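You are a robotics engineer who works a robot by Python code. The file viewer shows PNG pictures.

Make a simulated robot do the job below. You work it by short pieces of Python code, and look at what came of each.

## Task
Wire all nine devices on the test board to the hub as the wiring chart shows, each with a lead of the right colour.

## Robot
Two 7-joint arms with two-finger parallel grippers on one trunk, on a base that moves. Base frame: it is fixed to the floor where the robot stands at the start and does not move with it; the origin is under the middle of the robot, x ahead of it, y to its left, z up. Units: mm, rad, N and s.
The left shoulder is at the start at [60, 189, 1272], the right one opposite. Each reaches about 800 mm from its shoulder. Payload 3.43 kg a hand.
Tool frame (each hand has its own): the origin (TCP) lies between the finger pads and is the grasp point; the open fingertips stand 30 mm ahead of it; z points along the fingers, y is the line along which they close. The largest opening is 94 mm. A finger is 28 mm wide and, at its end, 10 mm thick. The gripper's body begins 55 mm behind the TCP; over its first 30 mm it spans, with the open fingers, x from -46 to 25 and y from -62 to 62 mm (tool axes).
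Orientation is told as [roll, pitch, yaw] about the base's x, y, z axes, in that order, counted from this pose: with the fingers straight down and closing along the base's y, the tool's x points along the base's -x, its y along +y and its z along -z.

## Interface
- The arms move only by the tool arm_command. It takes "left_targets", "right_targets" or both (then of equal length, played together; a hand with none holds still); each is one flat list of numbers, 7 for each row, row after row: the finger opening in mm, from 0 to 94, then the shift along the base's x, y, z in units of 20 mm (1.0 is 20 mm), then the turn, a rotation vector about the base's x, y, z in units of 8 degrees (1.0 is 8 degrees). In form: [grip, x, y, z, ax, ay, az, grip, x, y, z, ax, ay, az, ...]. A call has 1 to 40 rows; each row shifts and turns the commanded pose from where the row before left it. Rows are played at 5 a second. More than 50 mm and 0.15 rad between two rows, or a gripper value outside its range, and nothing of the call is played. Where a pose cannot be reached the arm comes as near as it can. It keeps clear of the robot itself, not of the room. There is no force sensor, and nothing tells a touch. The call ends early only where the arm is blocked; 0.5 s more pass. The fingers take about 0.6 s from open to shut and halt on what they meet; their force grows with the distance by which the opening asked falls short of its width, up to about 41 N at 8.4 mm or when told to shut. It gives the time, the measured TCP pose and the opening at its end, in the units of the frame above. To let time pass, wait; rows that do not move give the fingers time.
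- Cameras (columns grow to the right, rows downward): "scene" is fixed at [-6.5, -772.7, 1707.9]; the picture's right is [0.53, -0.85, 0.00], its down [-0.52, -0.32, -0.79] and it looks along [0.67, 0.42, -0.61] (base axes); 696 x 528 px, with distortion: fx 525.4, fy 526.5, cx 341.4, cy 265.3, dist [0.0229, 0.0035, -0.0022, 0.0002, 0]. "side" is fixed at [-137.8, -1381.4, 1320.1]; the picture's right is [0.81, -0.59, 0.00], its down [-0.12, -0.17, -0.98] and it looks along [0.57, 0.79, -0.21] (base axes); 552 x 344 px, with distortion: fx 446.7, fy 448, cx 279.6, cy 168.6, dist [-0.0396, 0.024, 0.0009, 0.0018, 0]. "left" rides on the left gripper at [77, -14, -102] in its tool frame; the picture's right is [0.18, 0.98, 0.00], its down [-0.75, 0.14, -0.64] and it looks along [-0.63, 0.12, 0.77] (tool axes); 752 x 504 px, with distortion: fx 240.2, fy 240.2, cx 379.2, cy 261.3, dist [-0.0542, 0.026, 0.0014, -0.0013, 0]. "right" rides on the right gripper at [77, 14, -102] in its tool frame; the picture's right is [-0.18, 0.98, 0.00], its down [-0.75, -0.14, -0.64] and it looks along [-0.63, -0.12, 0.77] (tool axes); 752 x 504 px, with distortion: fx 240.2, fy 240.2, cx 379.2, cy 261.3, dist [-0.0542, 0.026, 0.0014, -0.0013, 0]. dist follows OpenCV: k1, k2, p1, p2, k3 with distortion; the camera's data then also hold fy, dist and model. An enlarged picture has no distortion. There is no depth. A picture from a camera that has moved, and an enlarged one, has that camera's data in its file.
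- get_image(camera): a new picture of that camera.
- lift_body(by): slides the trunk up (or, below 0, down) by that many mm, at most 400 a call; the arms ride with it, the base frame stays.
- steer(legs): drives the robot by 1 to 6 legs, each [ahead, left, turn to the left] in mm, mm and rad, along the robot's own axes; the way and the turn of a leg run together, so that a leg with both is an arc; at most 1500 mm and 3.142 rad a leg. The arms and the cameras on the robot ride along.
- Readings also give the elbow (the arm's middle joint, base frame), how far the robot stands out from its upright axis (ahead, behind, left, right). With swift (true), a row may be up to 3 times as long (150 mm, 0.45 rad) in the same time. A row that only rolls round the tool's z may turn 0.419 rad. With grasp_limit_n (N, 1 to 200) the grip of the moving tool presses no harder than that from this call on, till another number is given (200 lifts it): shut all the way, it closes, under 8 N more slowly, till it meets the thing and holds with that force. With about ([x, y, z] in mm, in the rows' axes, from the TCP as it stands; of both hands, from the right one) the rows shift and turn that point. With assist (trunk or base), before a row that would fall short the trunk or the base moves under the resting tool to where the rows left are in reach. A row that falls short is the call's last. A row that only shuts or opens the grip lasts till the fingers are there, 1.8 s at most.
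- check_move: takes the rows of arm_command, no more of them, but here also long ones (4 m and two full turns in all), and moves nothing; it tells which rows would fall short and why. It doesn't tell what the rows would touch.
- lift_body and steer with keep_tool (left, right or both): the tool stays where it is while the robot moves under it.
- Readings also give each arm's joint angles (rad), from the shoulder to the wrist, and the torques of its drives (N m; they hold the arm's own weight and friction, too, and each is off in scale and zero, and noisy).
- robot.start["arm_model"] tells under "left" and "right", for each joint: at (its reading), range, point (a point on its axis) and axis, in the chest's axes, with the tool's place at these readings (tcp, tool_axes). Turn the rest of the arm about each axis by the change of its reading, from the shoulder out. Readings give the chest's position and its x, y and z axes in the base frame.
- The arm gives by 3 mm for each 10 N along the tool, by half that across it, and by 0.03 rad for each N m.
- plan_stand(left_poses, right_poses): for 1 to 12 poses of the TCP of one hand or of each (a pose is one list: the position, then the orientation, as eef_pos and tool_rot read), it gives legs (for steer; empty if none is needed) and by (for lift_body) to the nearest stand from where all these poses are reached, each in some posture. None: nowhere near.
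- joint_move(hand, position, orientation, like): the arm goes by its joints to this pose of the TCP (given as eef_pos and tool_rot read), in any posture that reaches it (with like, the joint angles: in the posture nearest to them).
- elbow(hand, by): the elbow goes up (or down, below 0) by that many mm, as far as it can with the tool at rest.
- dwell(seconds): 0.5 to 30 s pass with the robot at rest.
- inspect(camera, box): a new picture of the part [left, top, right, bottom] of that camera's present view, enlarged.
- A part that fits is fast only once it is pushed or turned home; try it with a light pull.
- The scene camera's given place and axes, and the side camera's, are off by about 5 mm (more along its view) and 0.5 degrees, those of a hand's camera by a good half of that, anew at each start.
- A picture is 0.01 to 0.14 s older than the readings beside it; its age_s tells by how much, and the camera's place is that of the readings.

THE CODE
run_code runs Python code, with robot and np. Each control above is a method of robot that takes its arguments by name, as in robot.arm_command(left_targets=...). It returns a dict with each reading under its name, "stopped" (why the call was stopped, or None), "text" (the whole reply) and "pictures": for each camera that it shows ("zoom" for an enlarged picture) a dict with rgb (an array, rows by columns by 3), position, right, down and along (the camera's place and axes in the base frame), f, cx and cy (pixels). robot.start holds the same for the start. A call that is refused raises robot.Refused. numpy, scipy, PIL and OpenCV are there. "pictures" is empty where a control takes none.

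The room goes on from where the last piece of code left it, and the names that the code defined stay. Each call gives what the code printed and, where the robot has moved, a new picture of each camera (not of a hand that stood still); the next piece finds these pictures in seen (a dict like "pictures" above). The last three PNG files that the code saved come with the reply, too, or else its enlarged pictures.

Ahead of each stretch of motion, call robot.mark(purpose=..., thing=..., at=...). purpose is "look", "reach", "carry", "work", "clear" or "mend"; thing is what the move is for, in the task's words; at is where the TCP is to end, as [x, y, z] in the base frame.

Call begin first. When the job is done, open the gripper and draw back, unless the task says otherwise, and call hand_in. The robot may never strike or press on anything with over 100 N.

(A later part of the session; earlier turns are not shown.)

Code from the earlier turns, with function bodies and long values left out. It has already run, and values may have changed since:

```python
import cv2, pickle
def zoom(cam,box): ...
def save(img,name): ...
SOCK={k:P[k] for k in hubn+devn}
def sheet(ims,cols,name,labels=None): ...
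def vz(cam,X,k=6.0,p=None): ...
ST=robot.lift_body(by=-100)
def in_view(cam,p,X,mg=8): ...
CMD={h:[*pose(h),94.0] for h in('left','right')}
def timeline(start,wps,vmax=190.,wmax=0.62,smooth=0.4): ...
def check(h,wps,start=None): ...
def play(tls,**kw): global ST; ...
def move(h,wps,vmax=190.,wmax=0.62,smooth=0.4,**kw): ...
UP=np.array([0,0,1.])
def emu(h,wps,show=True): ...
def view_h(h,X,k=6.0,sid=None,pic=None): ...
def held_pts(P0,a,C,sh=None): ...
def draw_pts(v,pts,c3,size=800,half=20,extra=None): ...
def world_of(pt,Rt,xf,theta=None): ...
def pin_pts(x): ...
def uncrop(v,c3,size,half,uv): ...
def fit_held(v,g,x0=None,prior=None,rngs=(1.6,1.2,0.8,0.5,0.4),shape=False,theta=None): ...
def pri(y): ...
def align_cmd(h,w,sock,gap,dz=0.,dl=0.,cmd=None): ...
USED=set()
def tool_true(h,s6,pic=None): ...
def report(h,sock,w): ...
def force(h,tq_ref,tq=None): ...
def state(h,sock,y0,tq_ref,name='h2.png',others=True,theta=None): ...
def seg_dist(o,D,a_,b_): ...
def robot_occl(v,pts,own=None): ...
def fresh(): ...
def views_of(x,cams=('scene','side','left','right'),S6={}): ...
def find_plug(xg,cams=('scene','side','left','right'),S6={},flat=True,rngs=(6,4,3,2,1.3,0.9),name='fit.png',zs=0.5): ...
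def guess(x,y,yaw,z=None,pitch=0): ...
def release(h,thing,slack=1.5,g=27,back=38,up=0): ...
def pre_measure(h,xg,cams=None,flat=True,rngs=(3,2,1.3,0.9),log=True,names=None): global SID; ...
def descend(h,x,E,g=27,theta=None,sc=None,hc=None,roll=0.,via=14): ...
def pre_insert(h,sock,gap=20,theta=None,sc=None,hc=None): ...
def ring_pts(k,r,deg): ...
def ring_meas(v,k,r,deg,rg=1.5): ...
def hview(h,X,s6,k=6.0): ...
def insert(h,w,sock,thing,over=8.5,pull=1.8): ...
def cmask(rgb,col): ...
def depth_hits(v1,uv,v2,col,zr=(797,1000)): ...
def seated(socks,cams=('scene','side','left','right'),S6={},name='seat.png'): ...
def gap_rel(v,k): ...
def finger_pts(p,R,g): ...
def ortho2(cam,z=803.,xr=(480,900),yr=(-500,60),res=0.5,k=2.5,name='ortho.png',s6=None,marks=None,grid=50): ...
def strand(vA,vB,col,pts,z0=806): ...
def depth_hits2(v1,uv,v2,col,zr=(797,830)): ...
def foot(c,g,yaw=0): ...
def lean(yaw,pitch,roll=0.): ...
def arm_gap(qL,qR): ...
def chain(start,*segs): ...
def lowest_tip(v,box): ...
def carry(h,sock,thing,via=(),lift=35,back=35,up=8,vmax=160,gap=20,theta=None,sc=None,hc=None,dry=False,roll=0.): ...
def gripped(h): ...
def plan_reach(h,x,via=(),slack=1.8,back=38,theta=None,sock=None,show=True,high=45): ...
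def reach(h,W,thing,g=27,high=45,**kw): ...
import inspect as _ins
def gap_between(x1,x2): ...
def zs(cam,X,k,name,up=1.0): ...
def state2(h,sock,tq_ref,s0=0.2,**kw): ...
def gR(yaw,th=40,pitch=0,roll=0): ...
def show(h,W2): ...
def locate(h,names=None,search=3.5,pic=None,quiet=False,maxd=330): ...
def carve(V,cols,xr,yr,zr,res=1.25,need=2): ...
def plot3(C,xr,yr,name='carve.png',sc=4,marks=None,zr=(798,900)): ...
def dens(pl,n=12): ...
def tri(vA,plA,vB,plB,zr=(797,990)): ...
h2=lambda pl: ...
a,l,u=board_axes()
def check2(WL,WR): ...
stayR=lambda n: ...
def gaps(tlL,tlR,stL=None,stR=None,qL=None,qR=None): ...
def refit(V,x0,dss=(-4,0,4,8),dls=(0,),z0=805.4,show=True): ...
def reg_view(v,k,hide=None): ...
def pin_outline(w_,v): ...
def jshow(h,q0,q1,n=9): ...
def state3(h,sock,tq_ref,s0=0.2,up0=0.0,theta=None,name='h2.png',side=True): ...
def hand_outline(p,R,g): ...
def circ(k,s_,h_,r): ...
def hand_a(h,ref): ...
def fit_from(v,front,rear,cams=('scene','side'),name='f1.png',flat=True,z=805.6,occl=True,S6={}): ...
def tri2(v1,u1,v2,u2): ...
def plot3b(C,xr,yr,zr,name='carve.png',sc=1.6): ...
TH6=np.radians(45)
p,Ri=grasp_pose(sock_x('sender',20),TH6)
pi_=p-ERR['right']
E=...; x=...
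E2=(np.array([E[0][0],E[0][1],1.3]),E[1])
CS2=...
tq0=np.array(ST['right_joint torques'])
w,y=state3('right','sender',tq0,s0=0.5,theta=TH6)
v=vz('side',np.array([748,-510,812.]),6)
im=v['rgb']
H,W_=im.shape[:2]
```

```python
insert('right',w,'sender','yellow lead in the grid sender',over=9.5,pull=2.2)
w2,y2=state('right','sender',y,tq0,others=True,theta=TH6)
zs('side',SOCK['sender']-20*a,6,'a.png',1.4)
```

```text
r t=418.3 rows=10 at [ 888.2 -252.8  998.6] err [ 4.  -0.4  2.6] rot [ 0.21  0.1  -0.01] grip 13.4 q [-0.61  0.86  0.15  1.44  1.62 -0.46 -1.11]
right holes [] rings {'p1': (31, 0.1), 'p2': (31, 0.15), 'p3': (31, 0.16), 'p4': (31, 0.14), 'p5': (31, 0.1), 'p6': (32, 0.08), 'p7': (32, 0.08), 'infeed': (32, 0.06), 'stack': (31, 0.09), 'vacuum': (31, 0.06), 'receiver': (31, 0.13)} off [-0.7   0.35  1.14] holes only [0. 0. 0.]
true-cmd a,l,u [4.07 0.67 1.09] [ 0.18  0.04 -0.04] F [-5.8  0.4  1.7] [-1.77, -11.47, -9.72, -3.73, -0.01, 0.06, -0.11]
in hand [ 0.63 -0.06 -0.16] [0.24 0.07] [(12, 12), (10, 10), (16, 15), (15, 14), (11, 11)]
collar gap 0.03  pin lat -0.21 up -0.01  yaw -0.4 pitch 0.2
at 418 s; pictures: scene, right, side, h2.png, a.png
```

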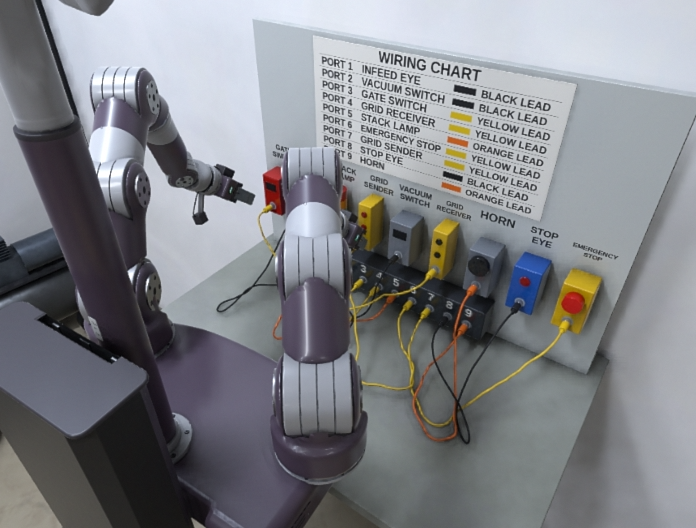

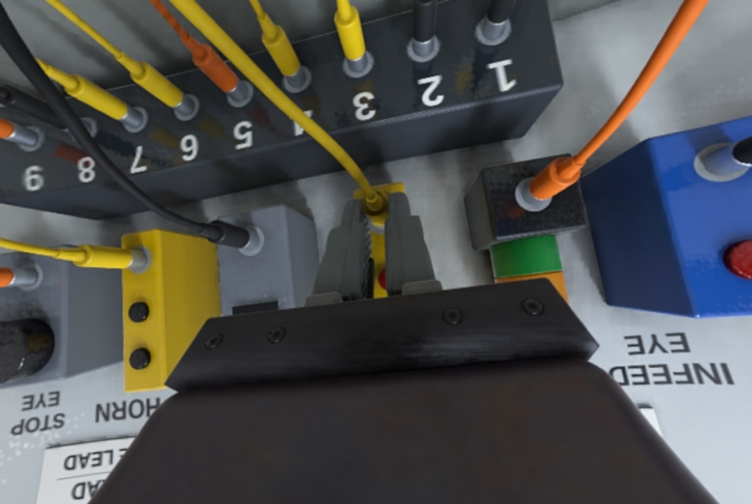

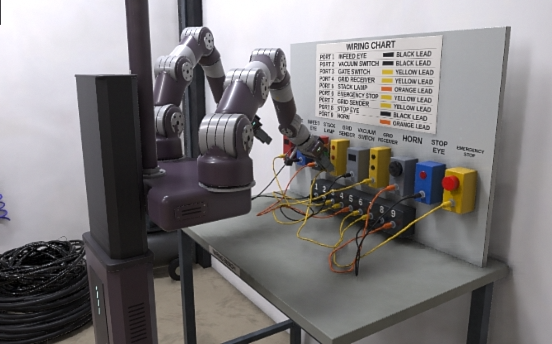

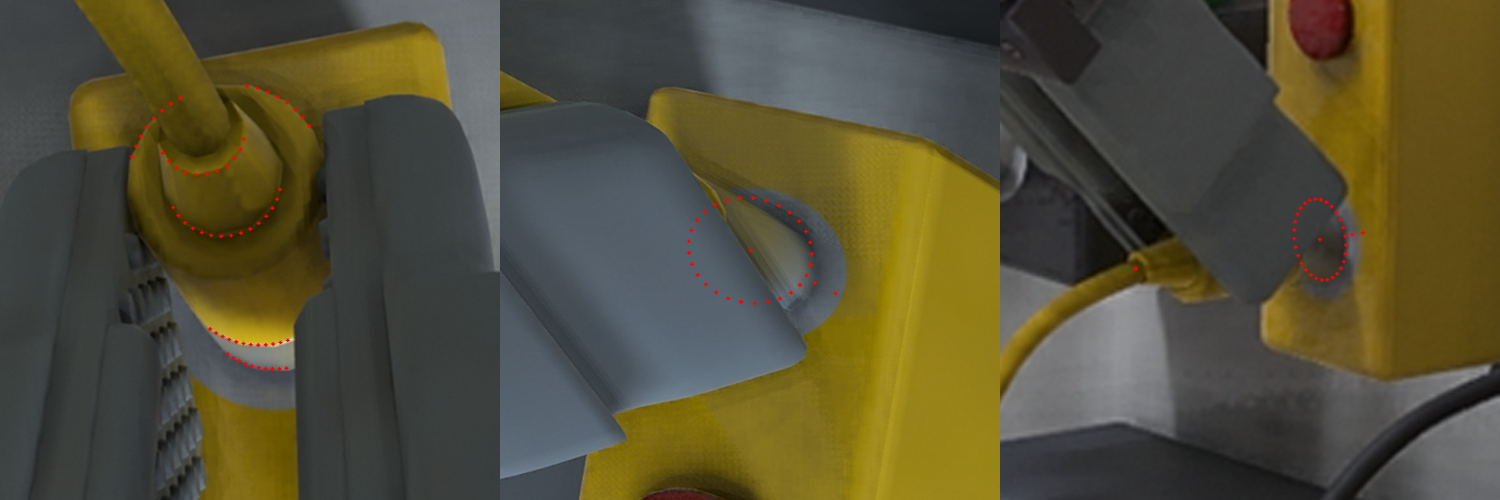

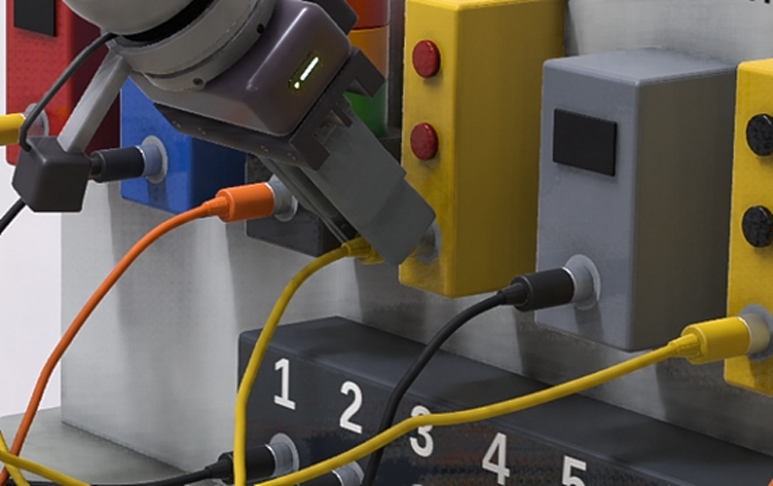

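```python
USED.add('sender')
pc,Rc,_=CMD['right']; txt=check('right',[dict(p=pc-110*Rc[:,2],R=Rc)]); print(txt); o=emu('right',[dict(p=pc-110*Rc[:,2],R=Rc)])
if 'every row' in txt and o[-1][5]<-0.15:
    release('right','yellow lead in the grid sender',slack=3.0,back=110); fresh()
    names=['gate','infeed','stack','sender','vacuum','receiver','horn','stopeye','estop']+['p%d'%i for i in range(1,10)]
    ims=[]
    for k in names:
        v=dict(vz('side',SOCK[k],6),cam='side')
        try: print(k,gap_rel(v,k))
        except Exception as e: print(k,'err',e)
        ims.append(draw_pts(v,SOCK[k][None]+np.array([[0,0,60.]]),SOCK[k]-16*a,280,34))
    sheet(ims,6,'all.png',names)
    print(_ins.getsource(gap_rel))
```

```text
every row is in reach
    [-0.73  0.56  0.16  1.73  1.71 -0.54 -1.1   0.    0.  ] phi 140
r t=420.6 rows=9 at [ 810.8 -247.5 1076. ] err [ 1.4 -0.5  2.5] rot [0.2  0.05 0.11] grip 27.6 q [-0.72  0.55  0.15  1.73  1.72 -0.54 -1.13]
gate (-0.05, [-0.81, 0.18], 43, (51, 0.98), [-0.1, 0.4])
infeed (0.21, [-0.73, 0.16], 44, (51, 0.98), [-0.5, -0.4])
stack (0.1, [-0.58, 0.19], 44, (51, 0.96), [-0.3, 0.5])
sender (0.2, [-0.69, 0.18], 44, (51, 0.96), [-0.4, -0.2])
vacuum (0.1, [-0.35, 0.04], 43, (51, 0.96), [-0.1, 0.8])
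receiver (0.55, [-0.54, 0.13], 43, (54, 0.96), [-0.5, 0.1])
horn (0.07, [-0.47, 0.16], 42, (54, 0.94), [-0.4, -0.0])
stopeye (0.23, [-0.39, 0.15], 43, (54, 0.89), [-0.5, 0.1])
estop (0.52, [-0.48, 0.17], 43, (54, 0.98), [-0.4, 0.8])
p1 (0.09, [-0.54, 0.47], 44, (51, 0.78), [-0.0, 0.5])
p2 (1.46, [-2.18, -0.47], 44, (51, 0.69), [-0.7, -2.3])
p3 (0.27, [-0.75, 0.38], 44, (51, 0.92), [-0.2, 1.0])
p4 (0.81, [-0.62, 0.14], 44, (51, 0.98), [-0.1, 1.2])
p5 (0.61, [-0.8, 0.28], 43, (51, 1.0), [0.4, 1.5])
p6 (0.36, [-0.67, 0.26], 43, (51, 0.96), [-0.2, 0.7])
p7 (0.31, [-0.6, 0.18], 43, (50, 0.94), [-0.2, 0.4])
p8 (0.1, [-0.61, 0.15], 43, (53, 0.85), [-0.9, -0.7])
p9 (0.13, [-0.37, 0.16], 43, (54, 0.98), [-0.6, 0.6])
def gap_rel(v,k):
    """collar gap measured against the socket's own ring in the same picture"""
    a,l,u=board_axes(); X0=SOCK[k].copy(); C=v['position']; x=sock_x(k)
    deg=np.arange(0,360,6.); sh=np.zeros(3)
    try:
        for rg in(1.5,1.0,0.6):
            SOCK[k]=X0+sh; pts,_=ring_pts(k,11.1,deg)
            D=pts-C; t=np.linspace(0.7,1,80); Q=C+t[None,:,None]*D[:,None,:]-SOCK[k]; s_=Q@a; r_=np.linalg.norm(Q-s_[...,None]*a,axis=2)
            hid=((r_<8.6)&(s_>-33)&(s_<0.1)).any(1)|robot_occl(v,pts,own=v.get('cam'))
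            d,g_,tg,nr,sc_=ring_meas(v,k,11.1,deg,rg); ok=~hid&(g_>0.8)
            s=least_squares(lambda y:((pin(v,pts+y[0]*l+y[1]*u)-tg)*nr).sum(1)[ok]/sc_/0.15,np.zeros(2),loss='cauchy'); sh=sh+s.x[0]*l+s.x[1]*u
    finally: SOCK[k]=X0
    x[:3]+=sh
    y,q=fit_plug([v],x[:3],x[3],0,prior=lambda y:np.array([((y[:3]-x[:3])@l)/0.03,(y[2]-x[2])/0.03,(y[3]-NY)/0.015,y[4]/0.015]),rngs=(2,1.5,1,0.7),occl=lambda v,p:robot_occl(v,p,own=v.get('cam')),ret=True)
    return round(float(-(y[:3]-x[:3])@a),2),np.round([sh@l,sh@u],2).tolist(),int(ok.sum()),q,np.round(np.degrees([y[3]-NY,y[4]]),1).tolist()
at 421 s; pictures: scene, right, side, all.png
```

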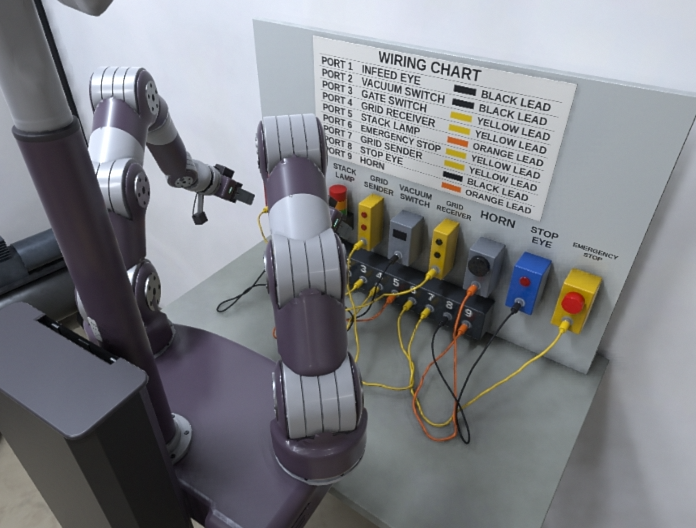

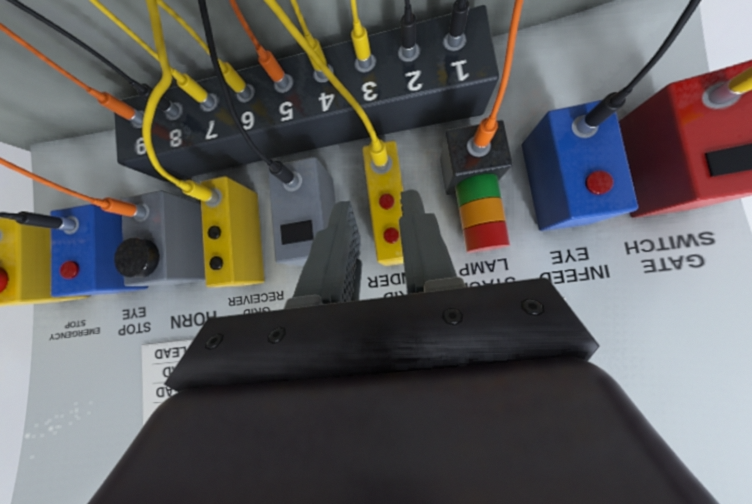

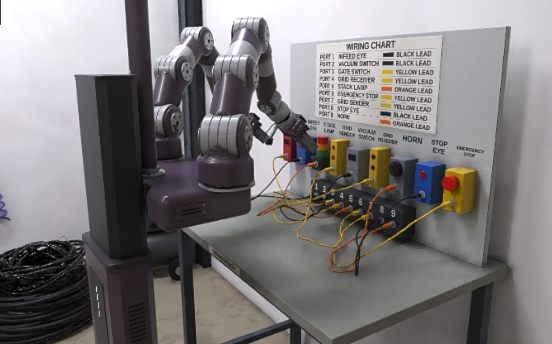

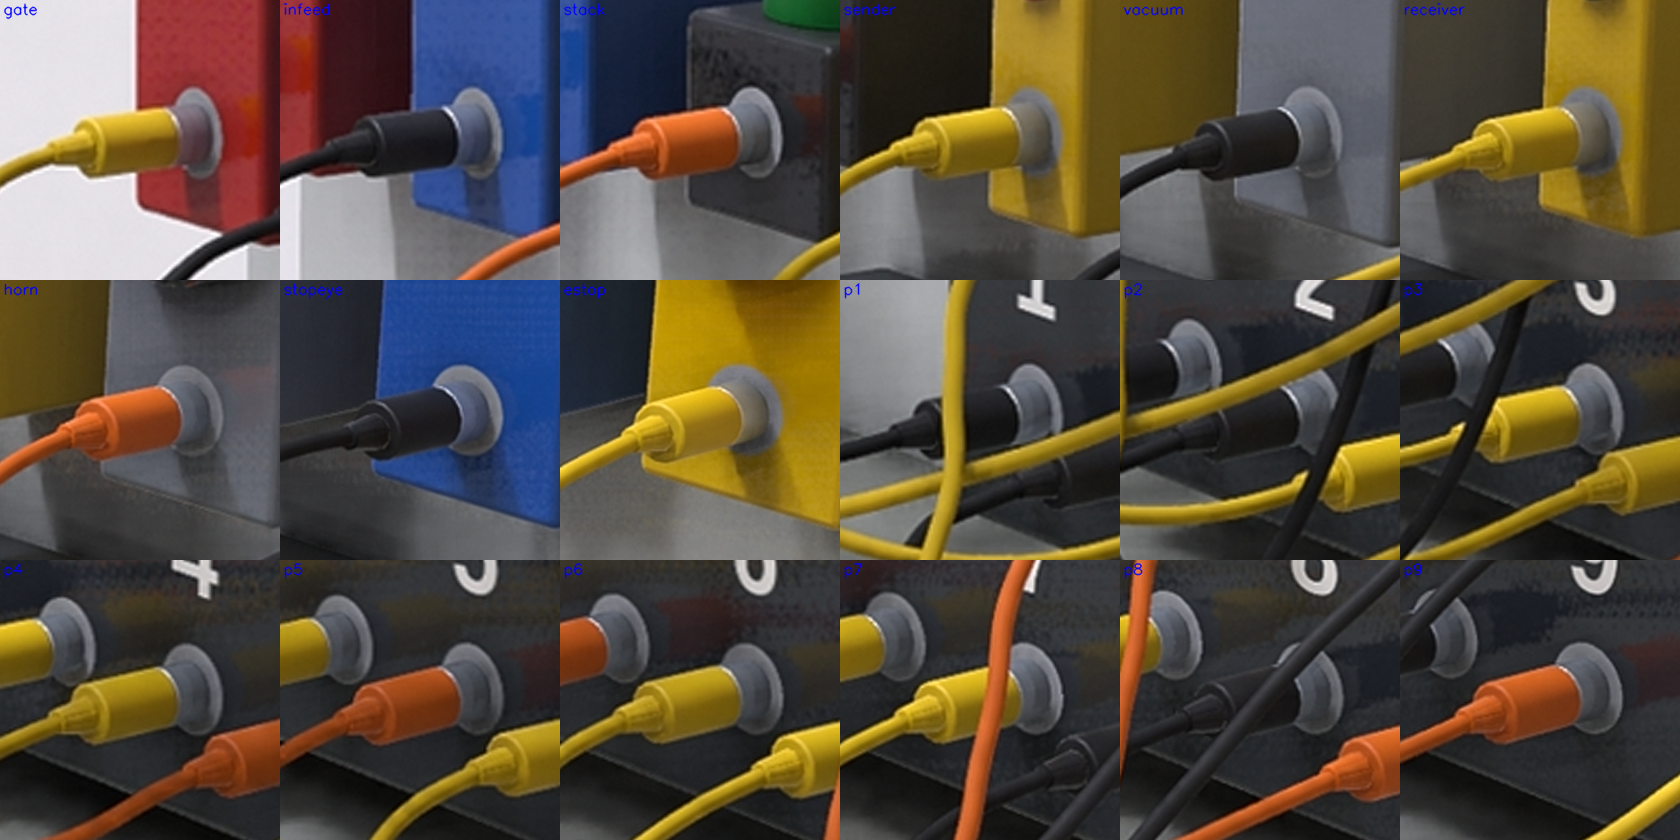

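```python
ims=[];lab=[]
for h in ('right','left'):
    s6,O=locate(h)
    for k in ['p1','p2','p3','p4','p5','p6','p7','p8','p9','vacuum','receiver','sender','stack']:
        try:
            pic=robot.get_image(camera=h)['pictures'][h]
            if not in_view(h,pic,SOCK[k]): continue
            v=view_h(h,SOCK[k]-10*a,pic=pic,s6=s6) if 's6' in _ins.signature(view_h).parameters else view_h(h,SOCK[k]-10*a,pic=pic)
            v['cam']=h
            print(h,k,gap_rel(v,k))
            if k in('p1','p2','p3','p4','p5','p6'): ims.append(draw_pts(v,SOCK[k][None]+np.array([[0,0,60.]]),SOCK[k]-14*a,280,32)); lab.append(h+' '+k)
        except Exception as e: print(h,k,'err',repr(e)[:80])
sheet(ims,6,'all.png',lab)
z=zoom('side',[285,35,455,141]); save(cv2.resize(z['rgb'],None,fx=1.6,fy=1.6,interpolation=cv2.INTER_CUBIC),'a.png')
zs('side',np.array([800,-290,900.]),2.8,'b.png',2.2)
```

```text
right holes [] rings {'infeed': (31, 0.06), 'stack': (31, 0.08), 'sender': (31, 0.12), 'vacuum': (31, 0.03)} off [-0.13  0.21  0.49] holes only [0. 0. 0.]
right p1 (-0.14, [-0.22, -0.06], 43, (49, 0.78), [-0.7, 1.0])
right p2 (0.39, [-0.21, -0.09], 42, (54, 0.61), [0.5, 0.6])
right p3 (0.91, [-0.13, -0.17], 42, (54, 0.85), [-0.3, -1.1])
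right p4 (0.71, [-0.08, -0.38], 40, (49, 0.84), [-0.7, 0.6])
right p5 (1.09, [-0.07, -0.56], 43, (51, 0.84), [2.3, 0.4])
right p6 (0.64, [-0.07, -0.64], 42, (49, 0.78), [-0.8, -0.3])
right p7 (0.69, [-0.24, -0.92], 43, (51, 0.86), [-0.5, -1.0])
right p8 (0.2, [-0.28, -0.96], 43, (45, 0.53), [0.0, 0.4])
right p9 (0.04, [-0.87, -1.44], 40, (51, 0.75), [-0.9, -0.3])
right vacuum (0.42, [-0.37, -0.74], 42, (54, 0.76), [-0.1, 0.9])
right receiver (0.56, [-0.47, -1.01], 43, (54, 0.89), [-1.3, 0.2])
right sender (1.09, [-0.34, -0.58], 42, (54, 0.93), [-0.3, -0.6])
right stack (0.72, [-0.46, -0.32], 42, (54, 0.85), [0.2, 0.3])
left holes [] rings {'gate': (31, 0.04), 'infeed': (31, 0.04), 'stack': (31, 0.04)} off [-0.42  2.02 -0.78] holes only [0. 0. 0.]
left p1 (-0.44, [-0.56, 0.05], 37, (30, 0.43), [3.0, -2.6])
left sender (0.36, [-1.31, 1.12], 43, (43, 0.84), [-1.0, 0.2])
left stack (-0.15, [-1.54, 1.1], 42, (54, 0.7), [0.4, 1.4])
at 421 s; pictures: all.png, a.png, b.png
```

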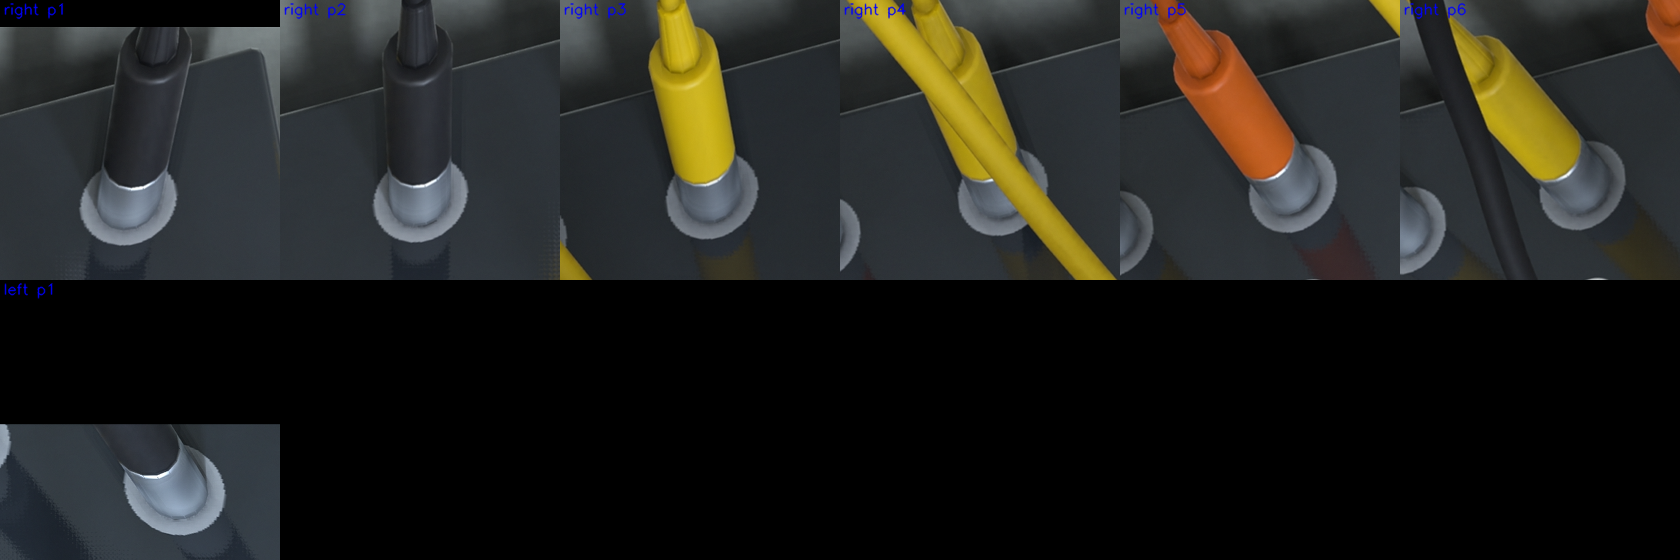

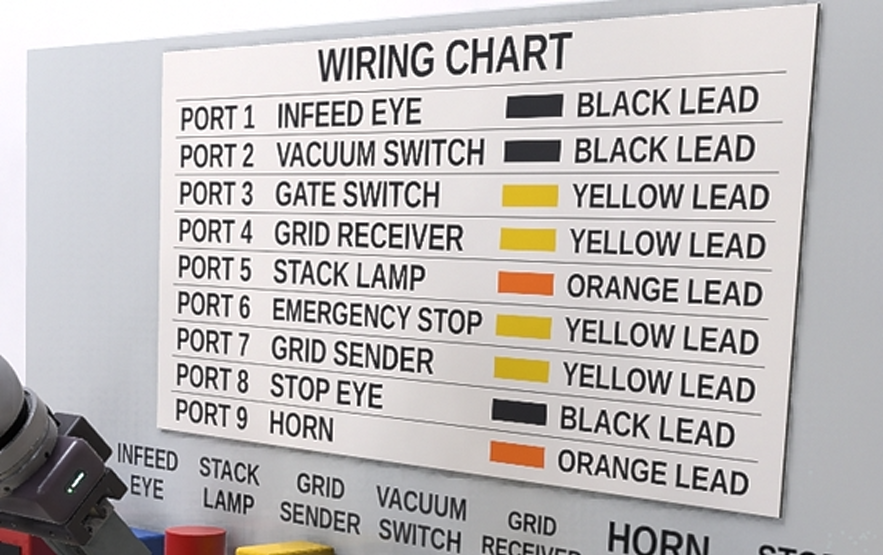

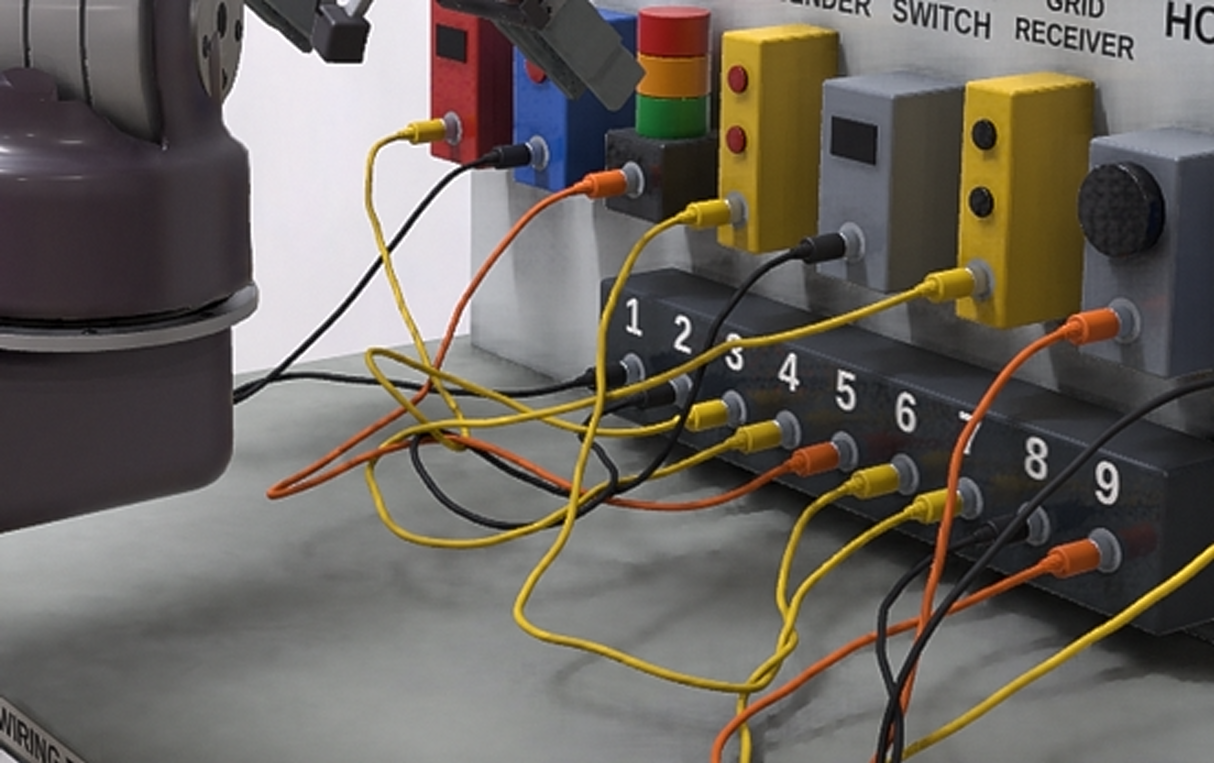

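```python
Wf={h:[dict(p=CMD[h][0]-65*a+20*UP,R=CMD[h][1],g=70,v=120)] for h in('left','right')}
ok=True
for h in Wf:
    t=check(h,Wf[h]); print(t); o=emu(h,Wf[h]); ok&='every row' in t and o[-1][5]<-0.15
if ok:
    robot.mark(purpose='clear',thing='test board',at=[float(v) for v in Wf['right'][0]['p']])
    play({h:timeline(CMD[h],Wf[h]) for h in Wf}); fresh()
    for k in names: print(k,gap_rel(dict(vz('side',SOCK[k],6),cam='side'),k)[0],end='; ')
    zs('side',np.array([830,-370,900.]),2.0,'b.png',2.4)
```

```text
every row is in reach
    [ 0.64  0.28  0.33  2.03 -1.19 -0.56  0.63  0.    0.  ] phi 151
every row is in reach
    [-0.84  0.41  0.19  1.89  1.73 -0.61 -1.02  0.    0.  ] phi 142
l t=422.7 rows=5 at [ 763.9   51.1 1084.3] err [-1.1  1.3  2.2] rot [ 0.12  0.08 -0.  ] grip 70.1 q [ 0.65  0.26  0.32  2.05 -1.21 -0.55  0.65]
r t=422.7 rows=5 at [ 745.7 -245.  1096.1] err [ 1.2 -2.   2.6] rot [ 0.07 -0.17  0.16] grip 70.7 q [-0.84  0.39  0.18  1.9   1.74 -0.61 -1.04]
gate -0.05; infeed 0.22; stack 0.12; sender 0.22; vacuum 0.15; receiver 0.64; horn 0.09; stopeye 0.11; estop 0.55; p1 0.07; p2 1.4; p3 0.22; p4 0.84; p5 0.64; p6 0.41; p7 0.33; p8 0.1; p9 0.13;
at 423 s; pictures: scene, right, left, side, b.png
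```

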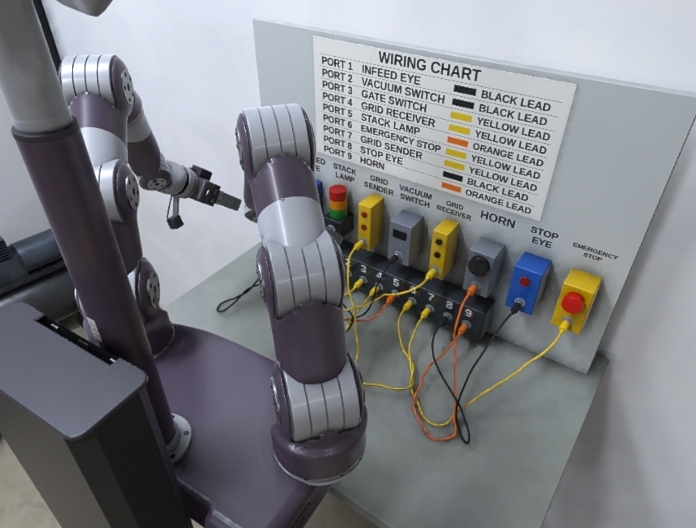

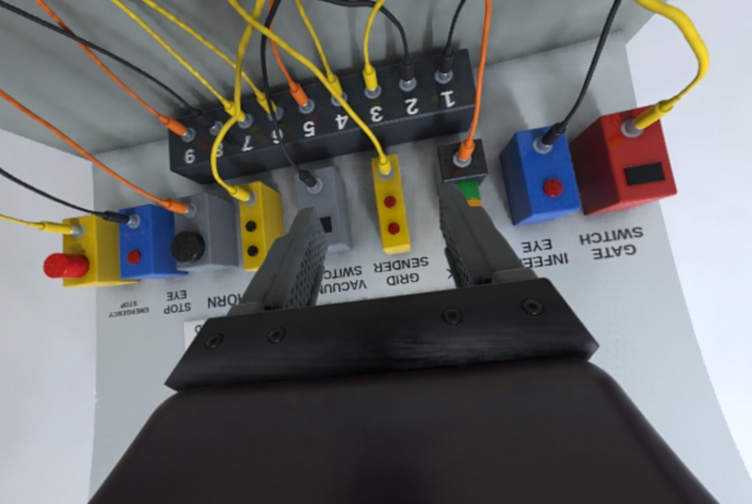

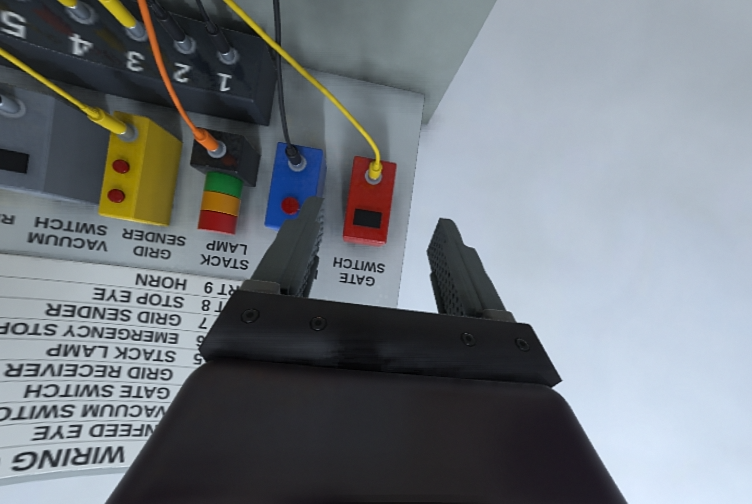

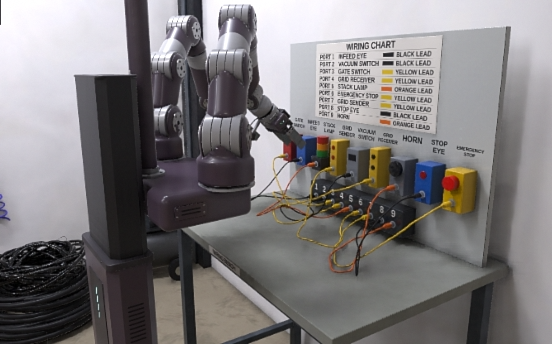

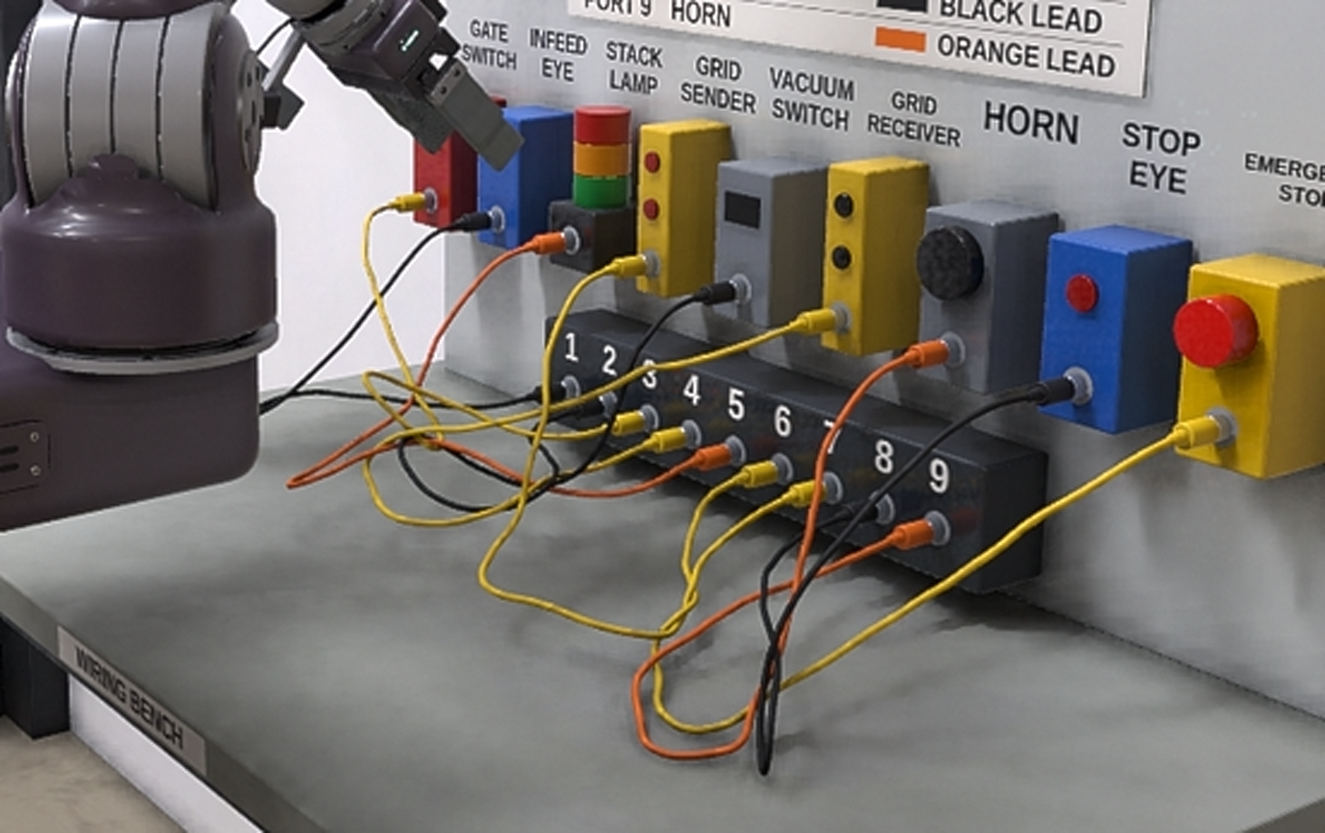

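Request:
hand_in()

```text
Handed in.
```

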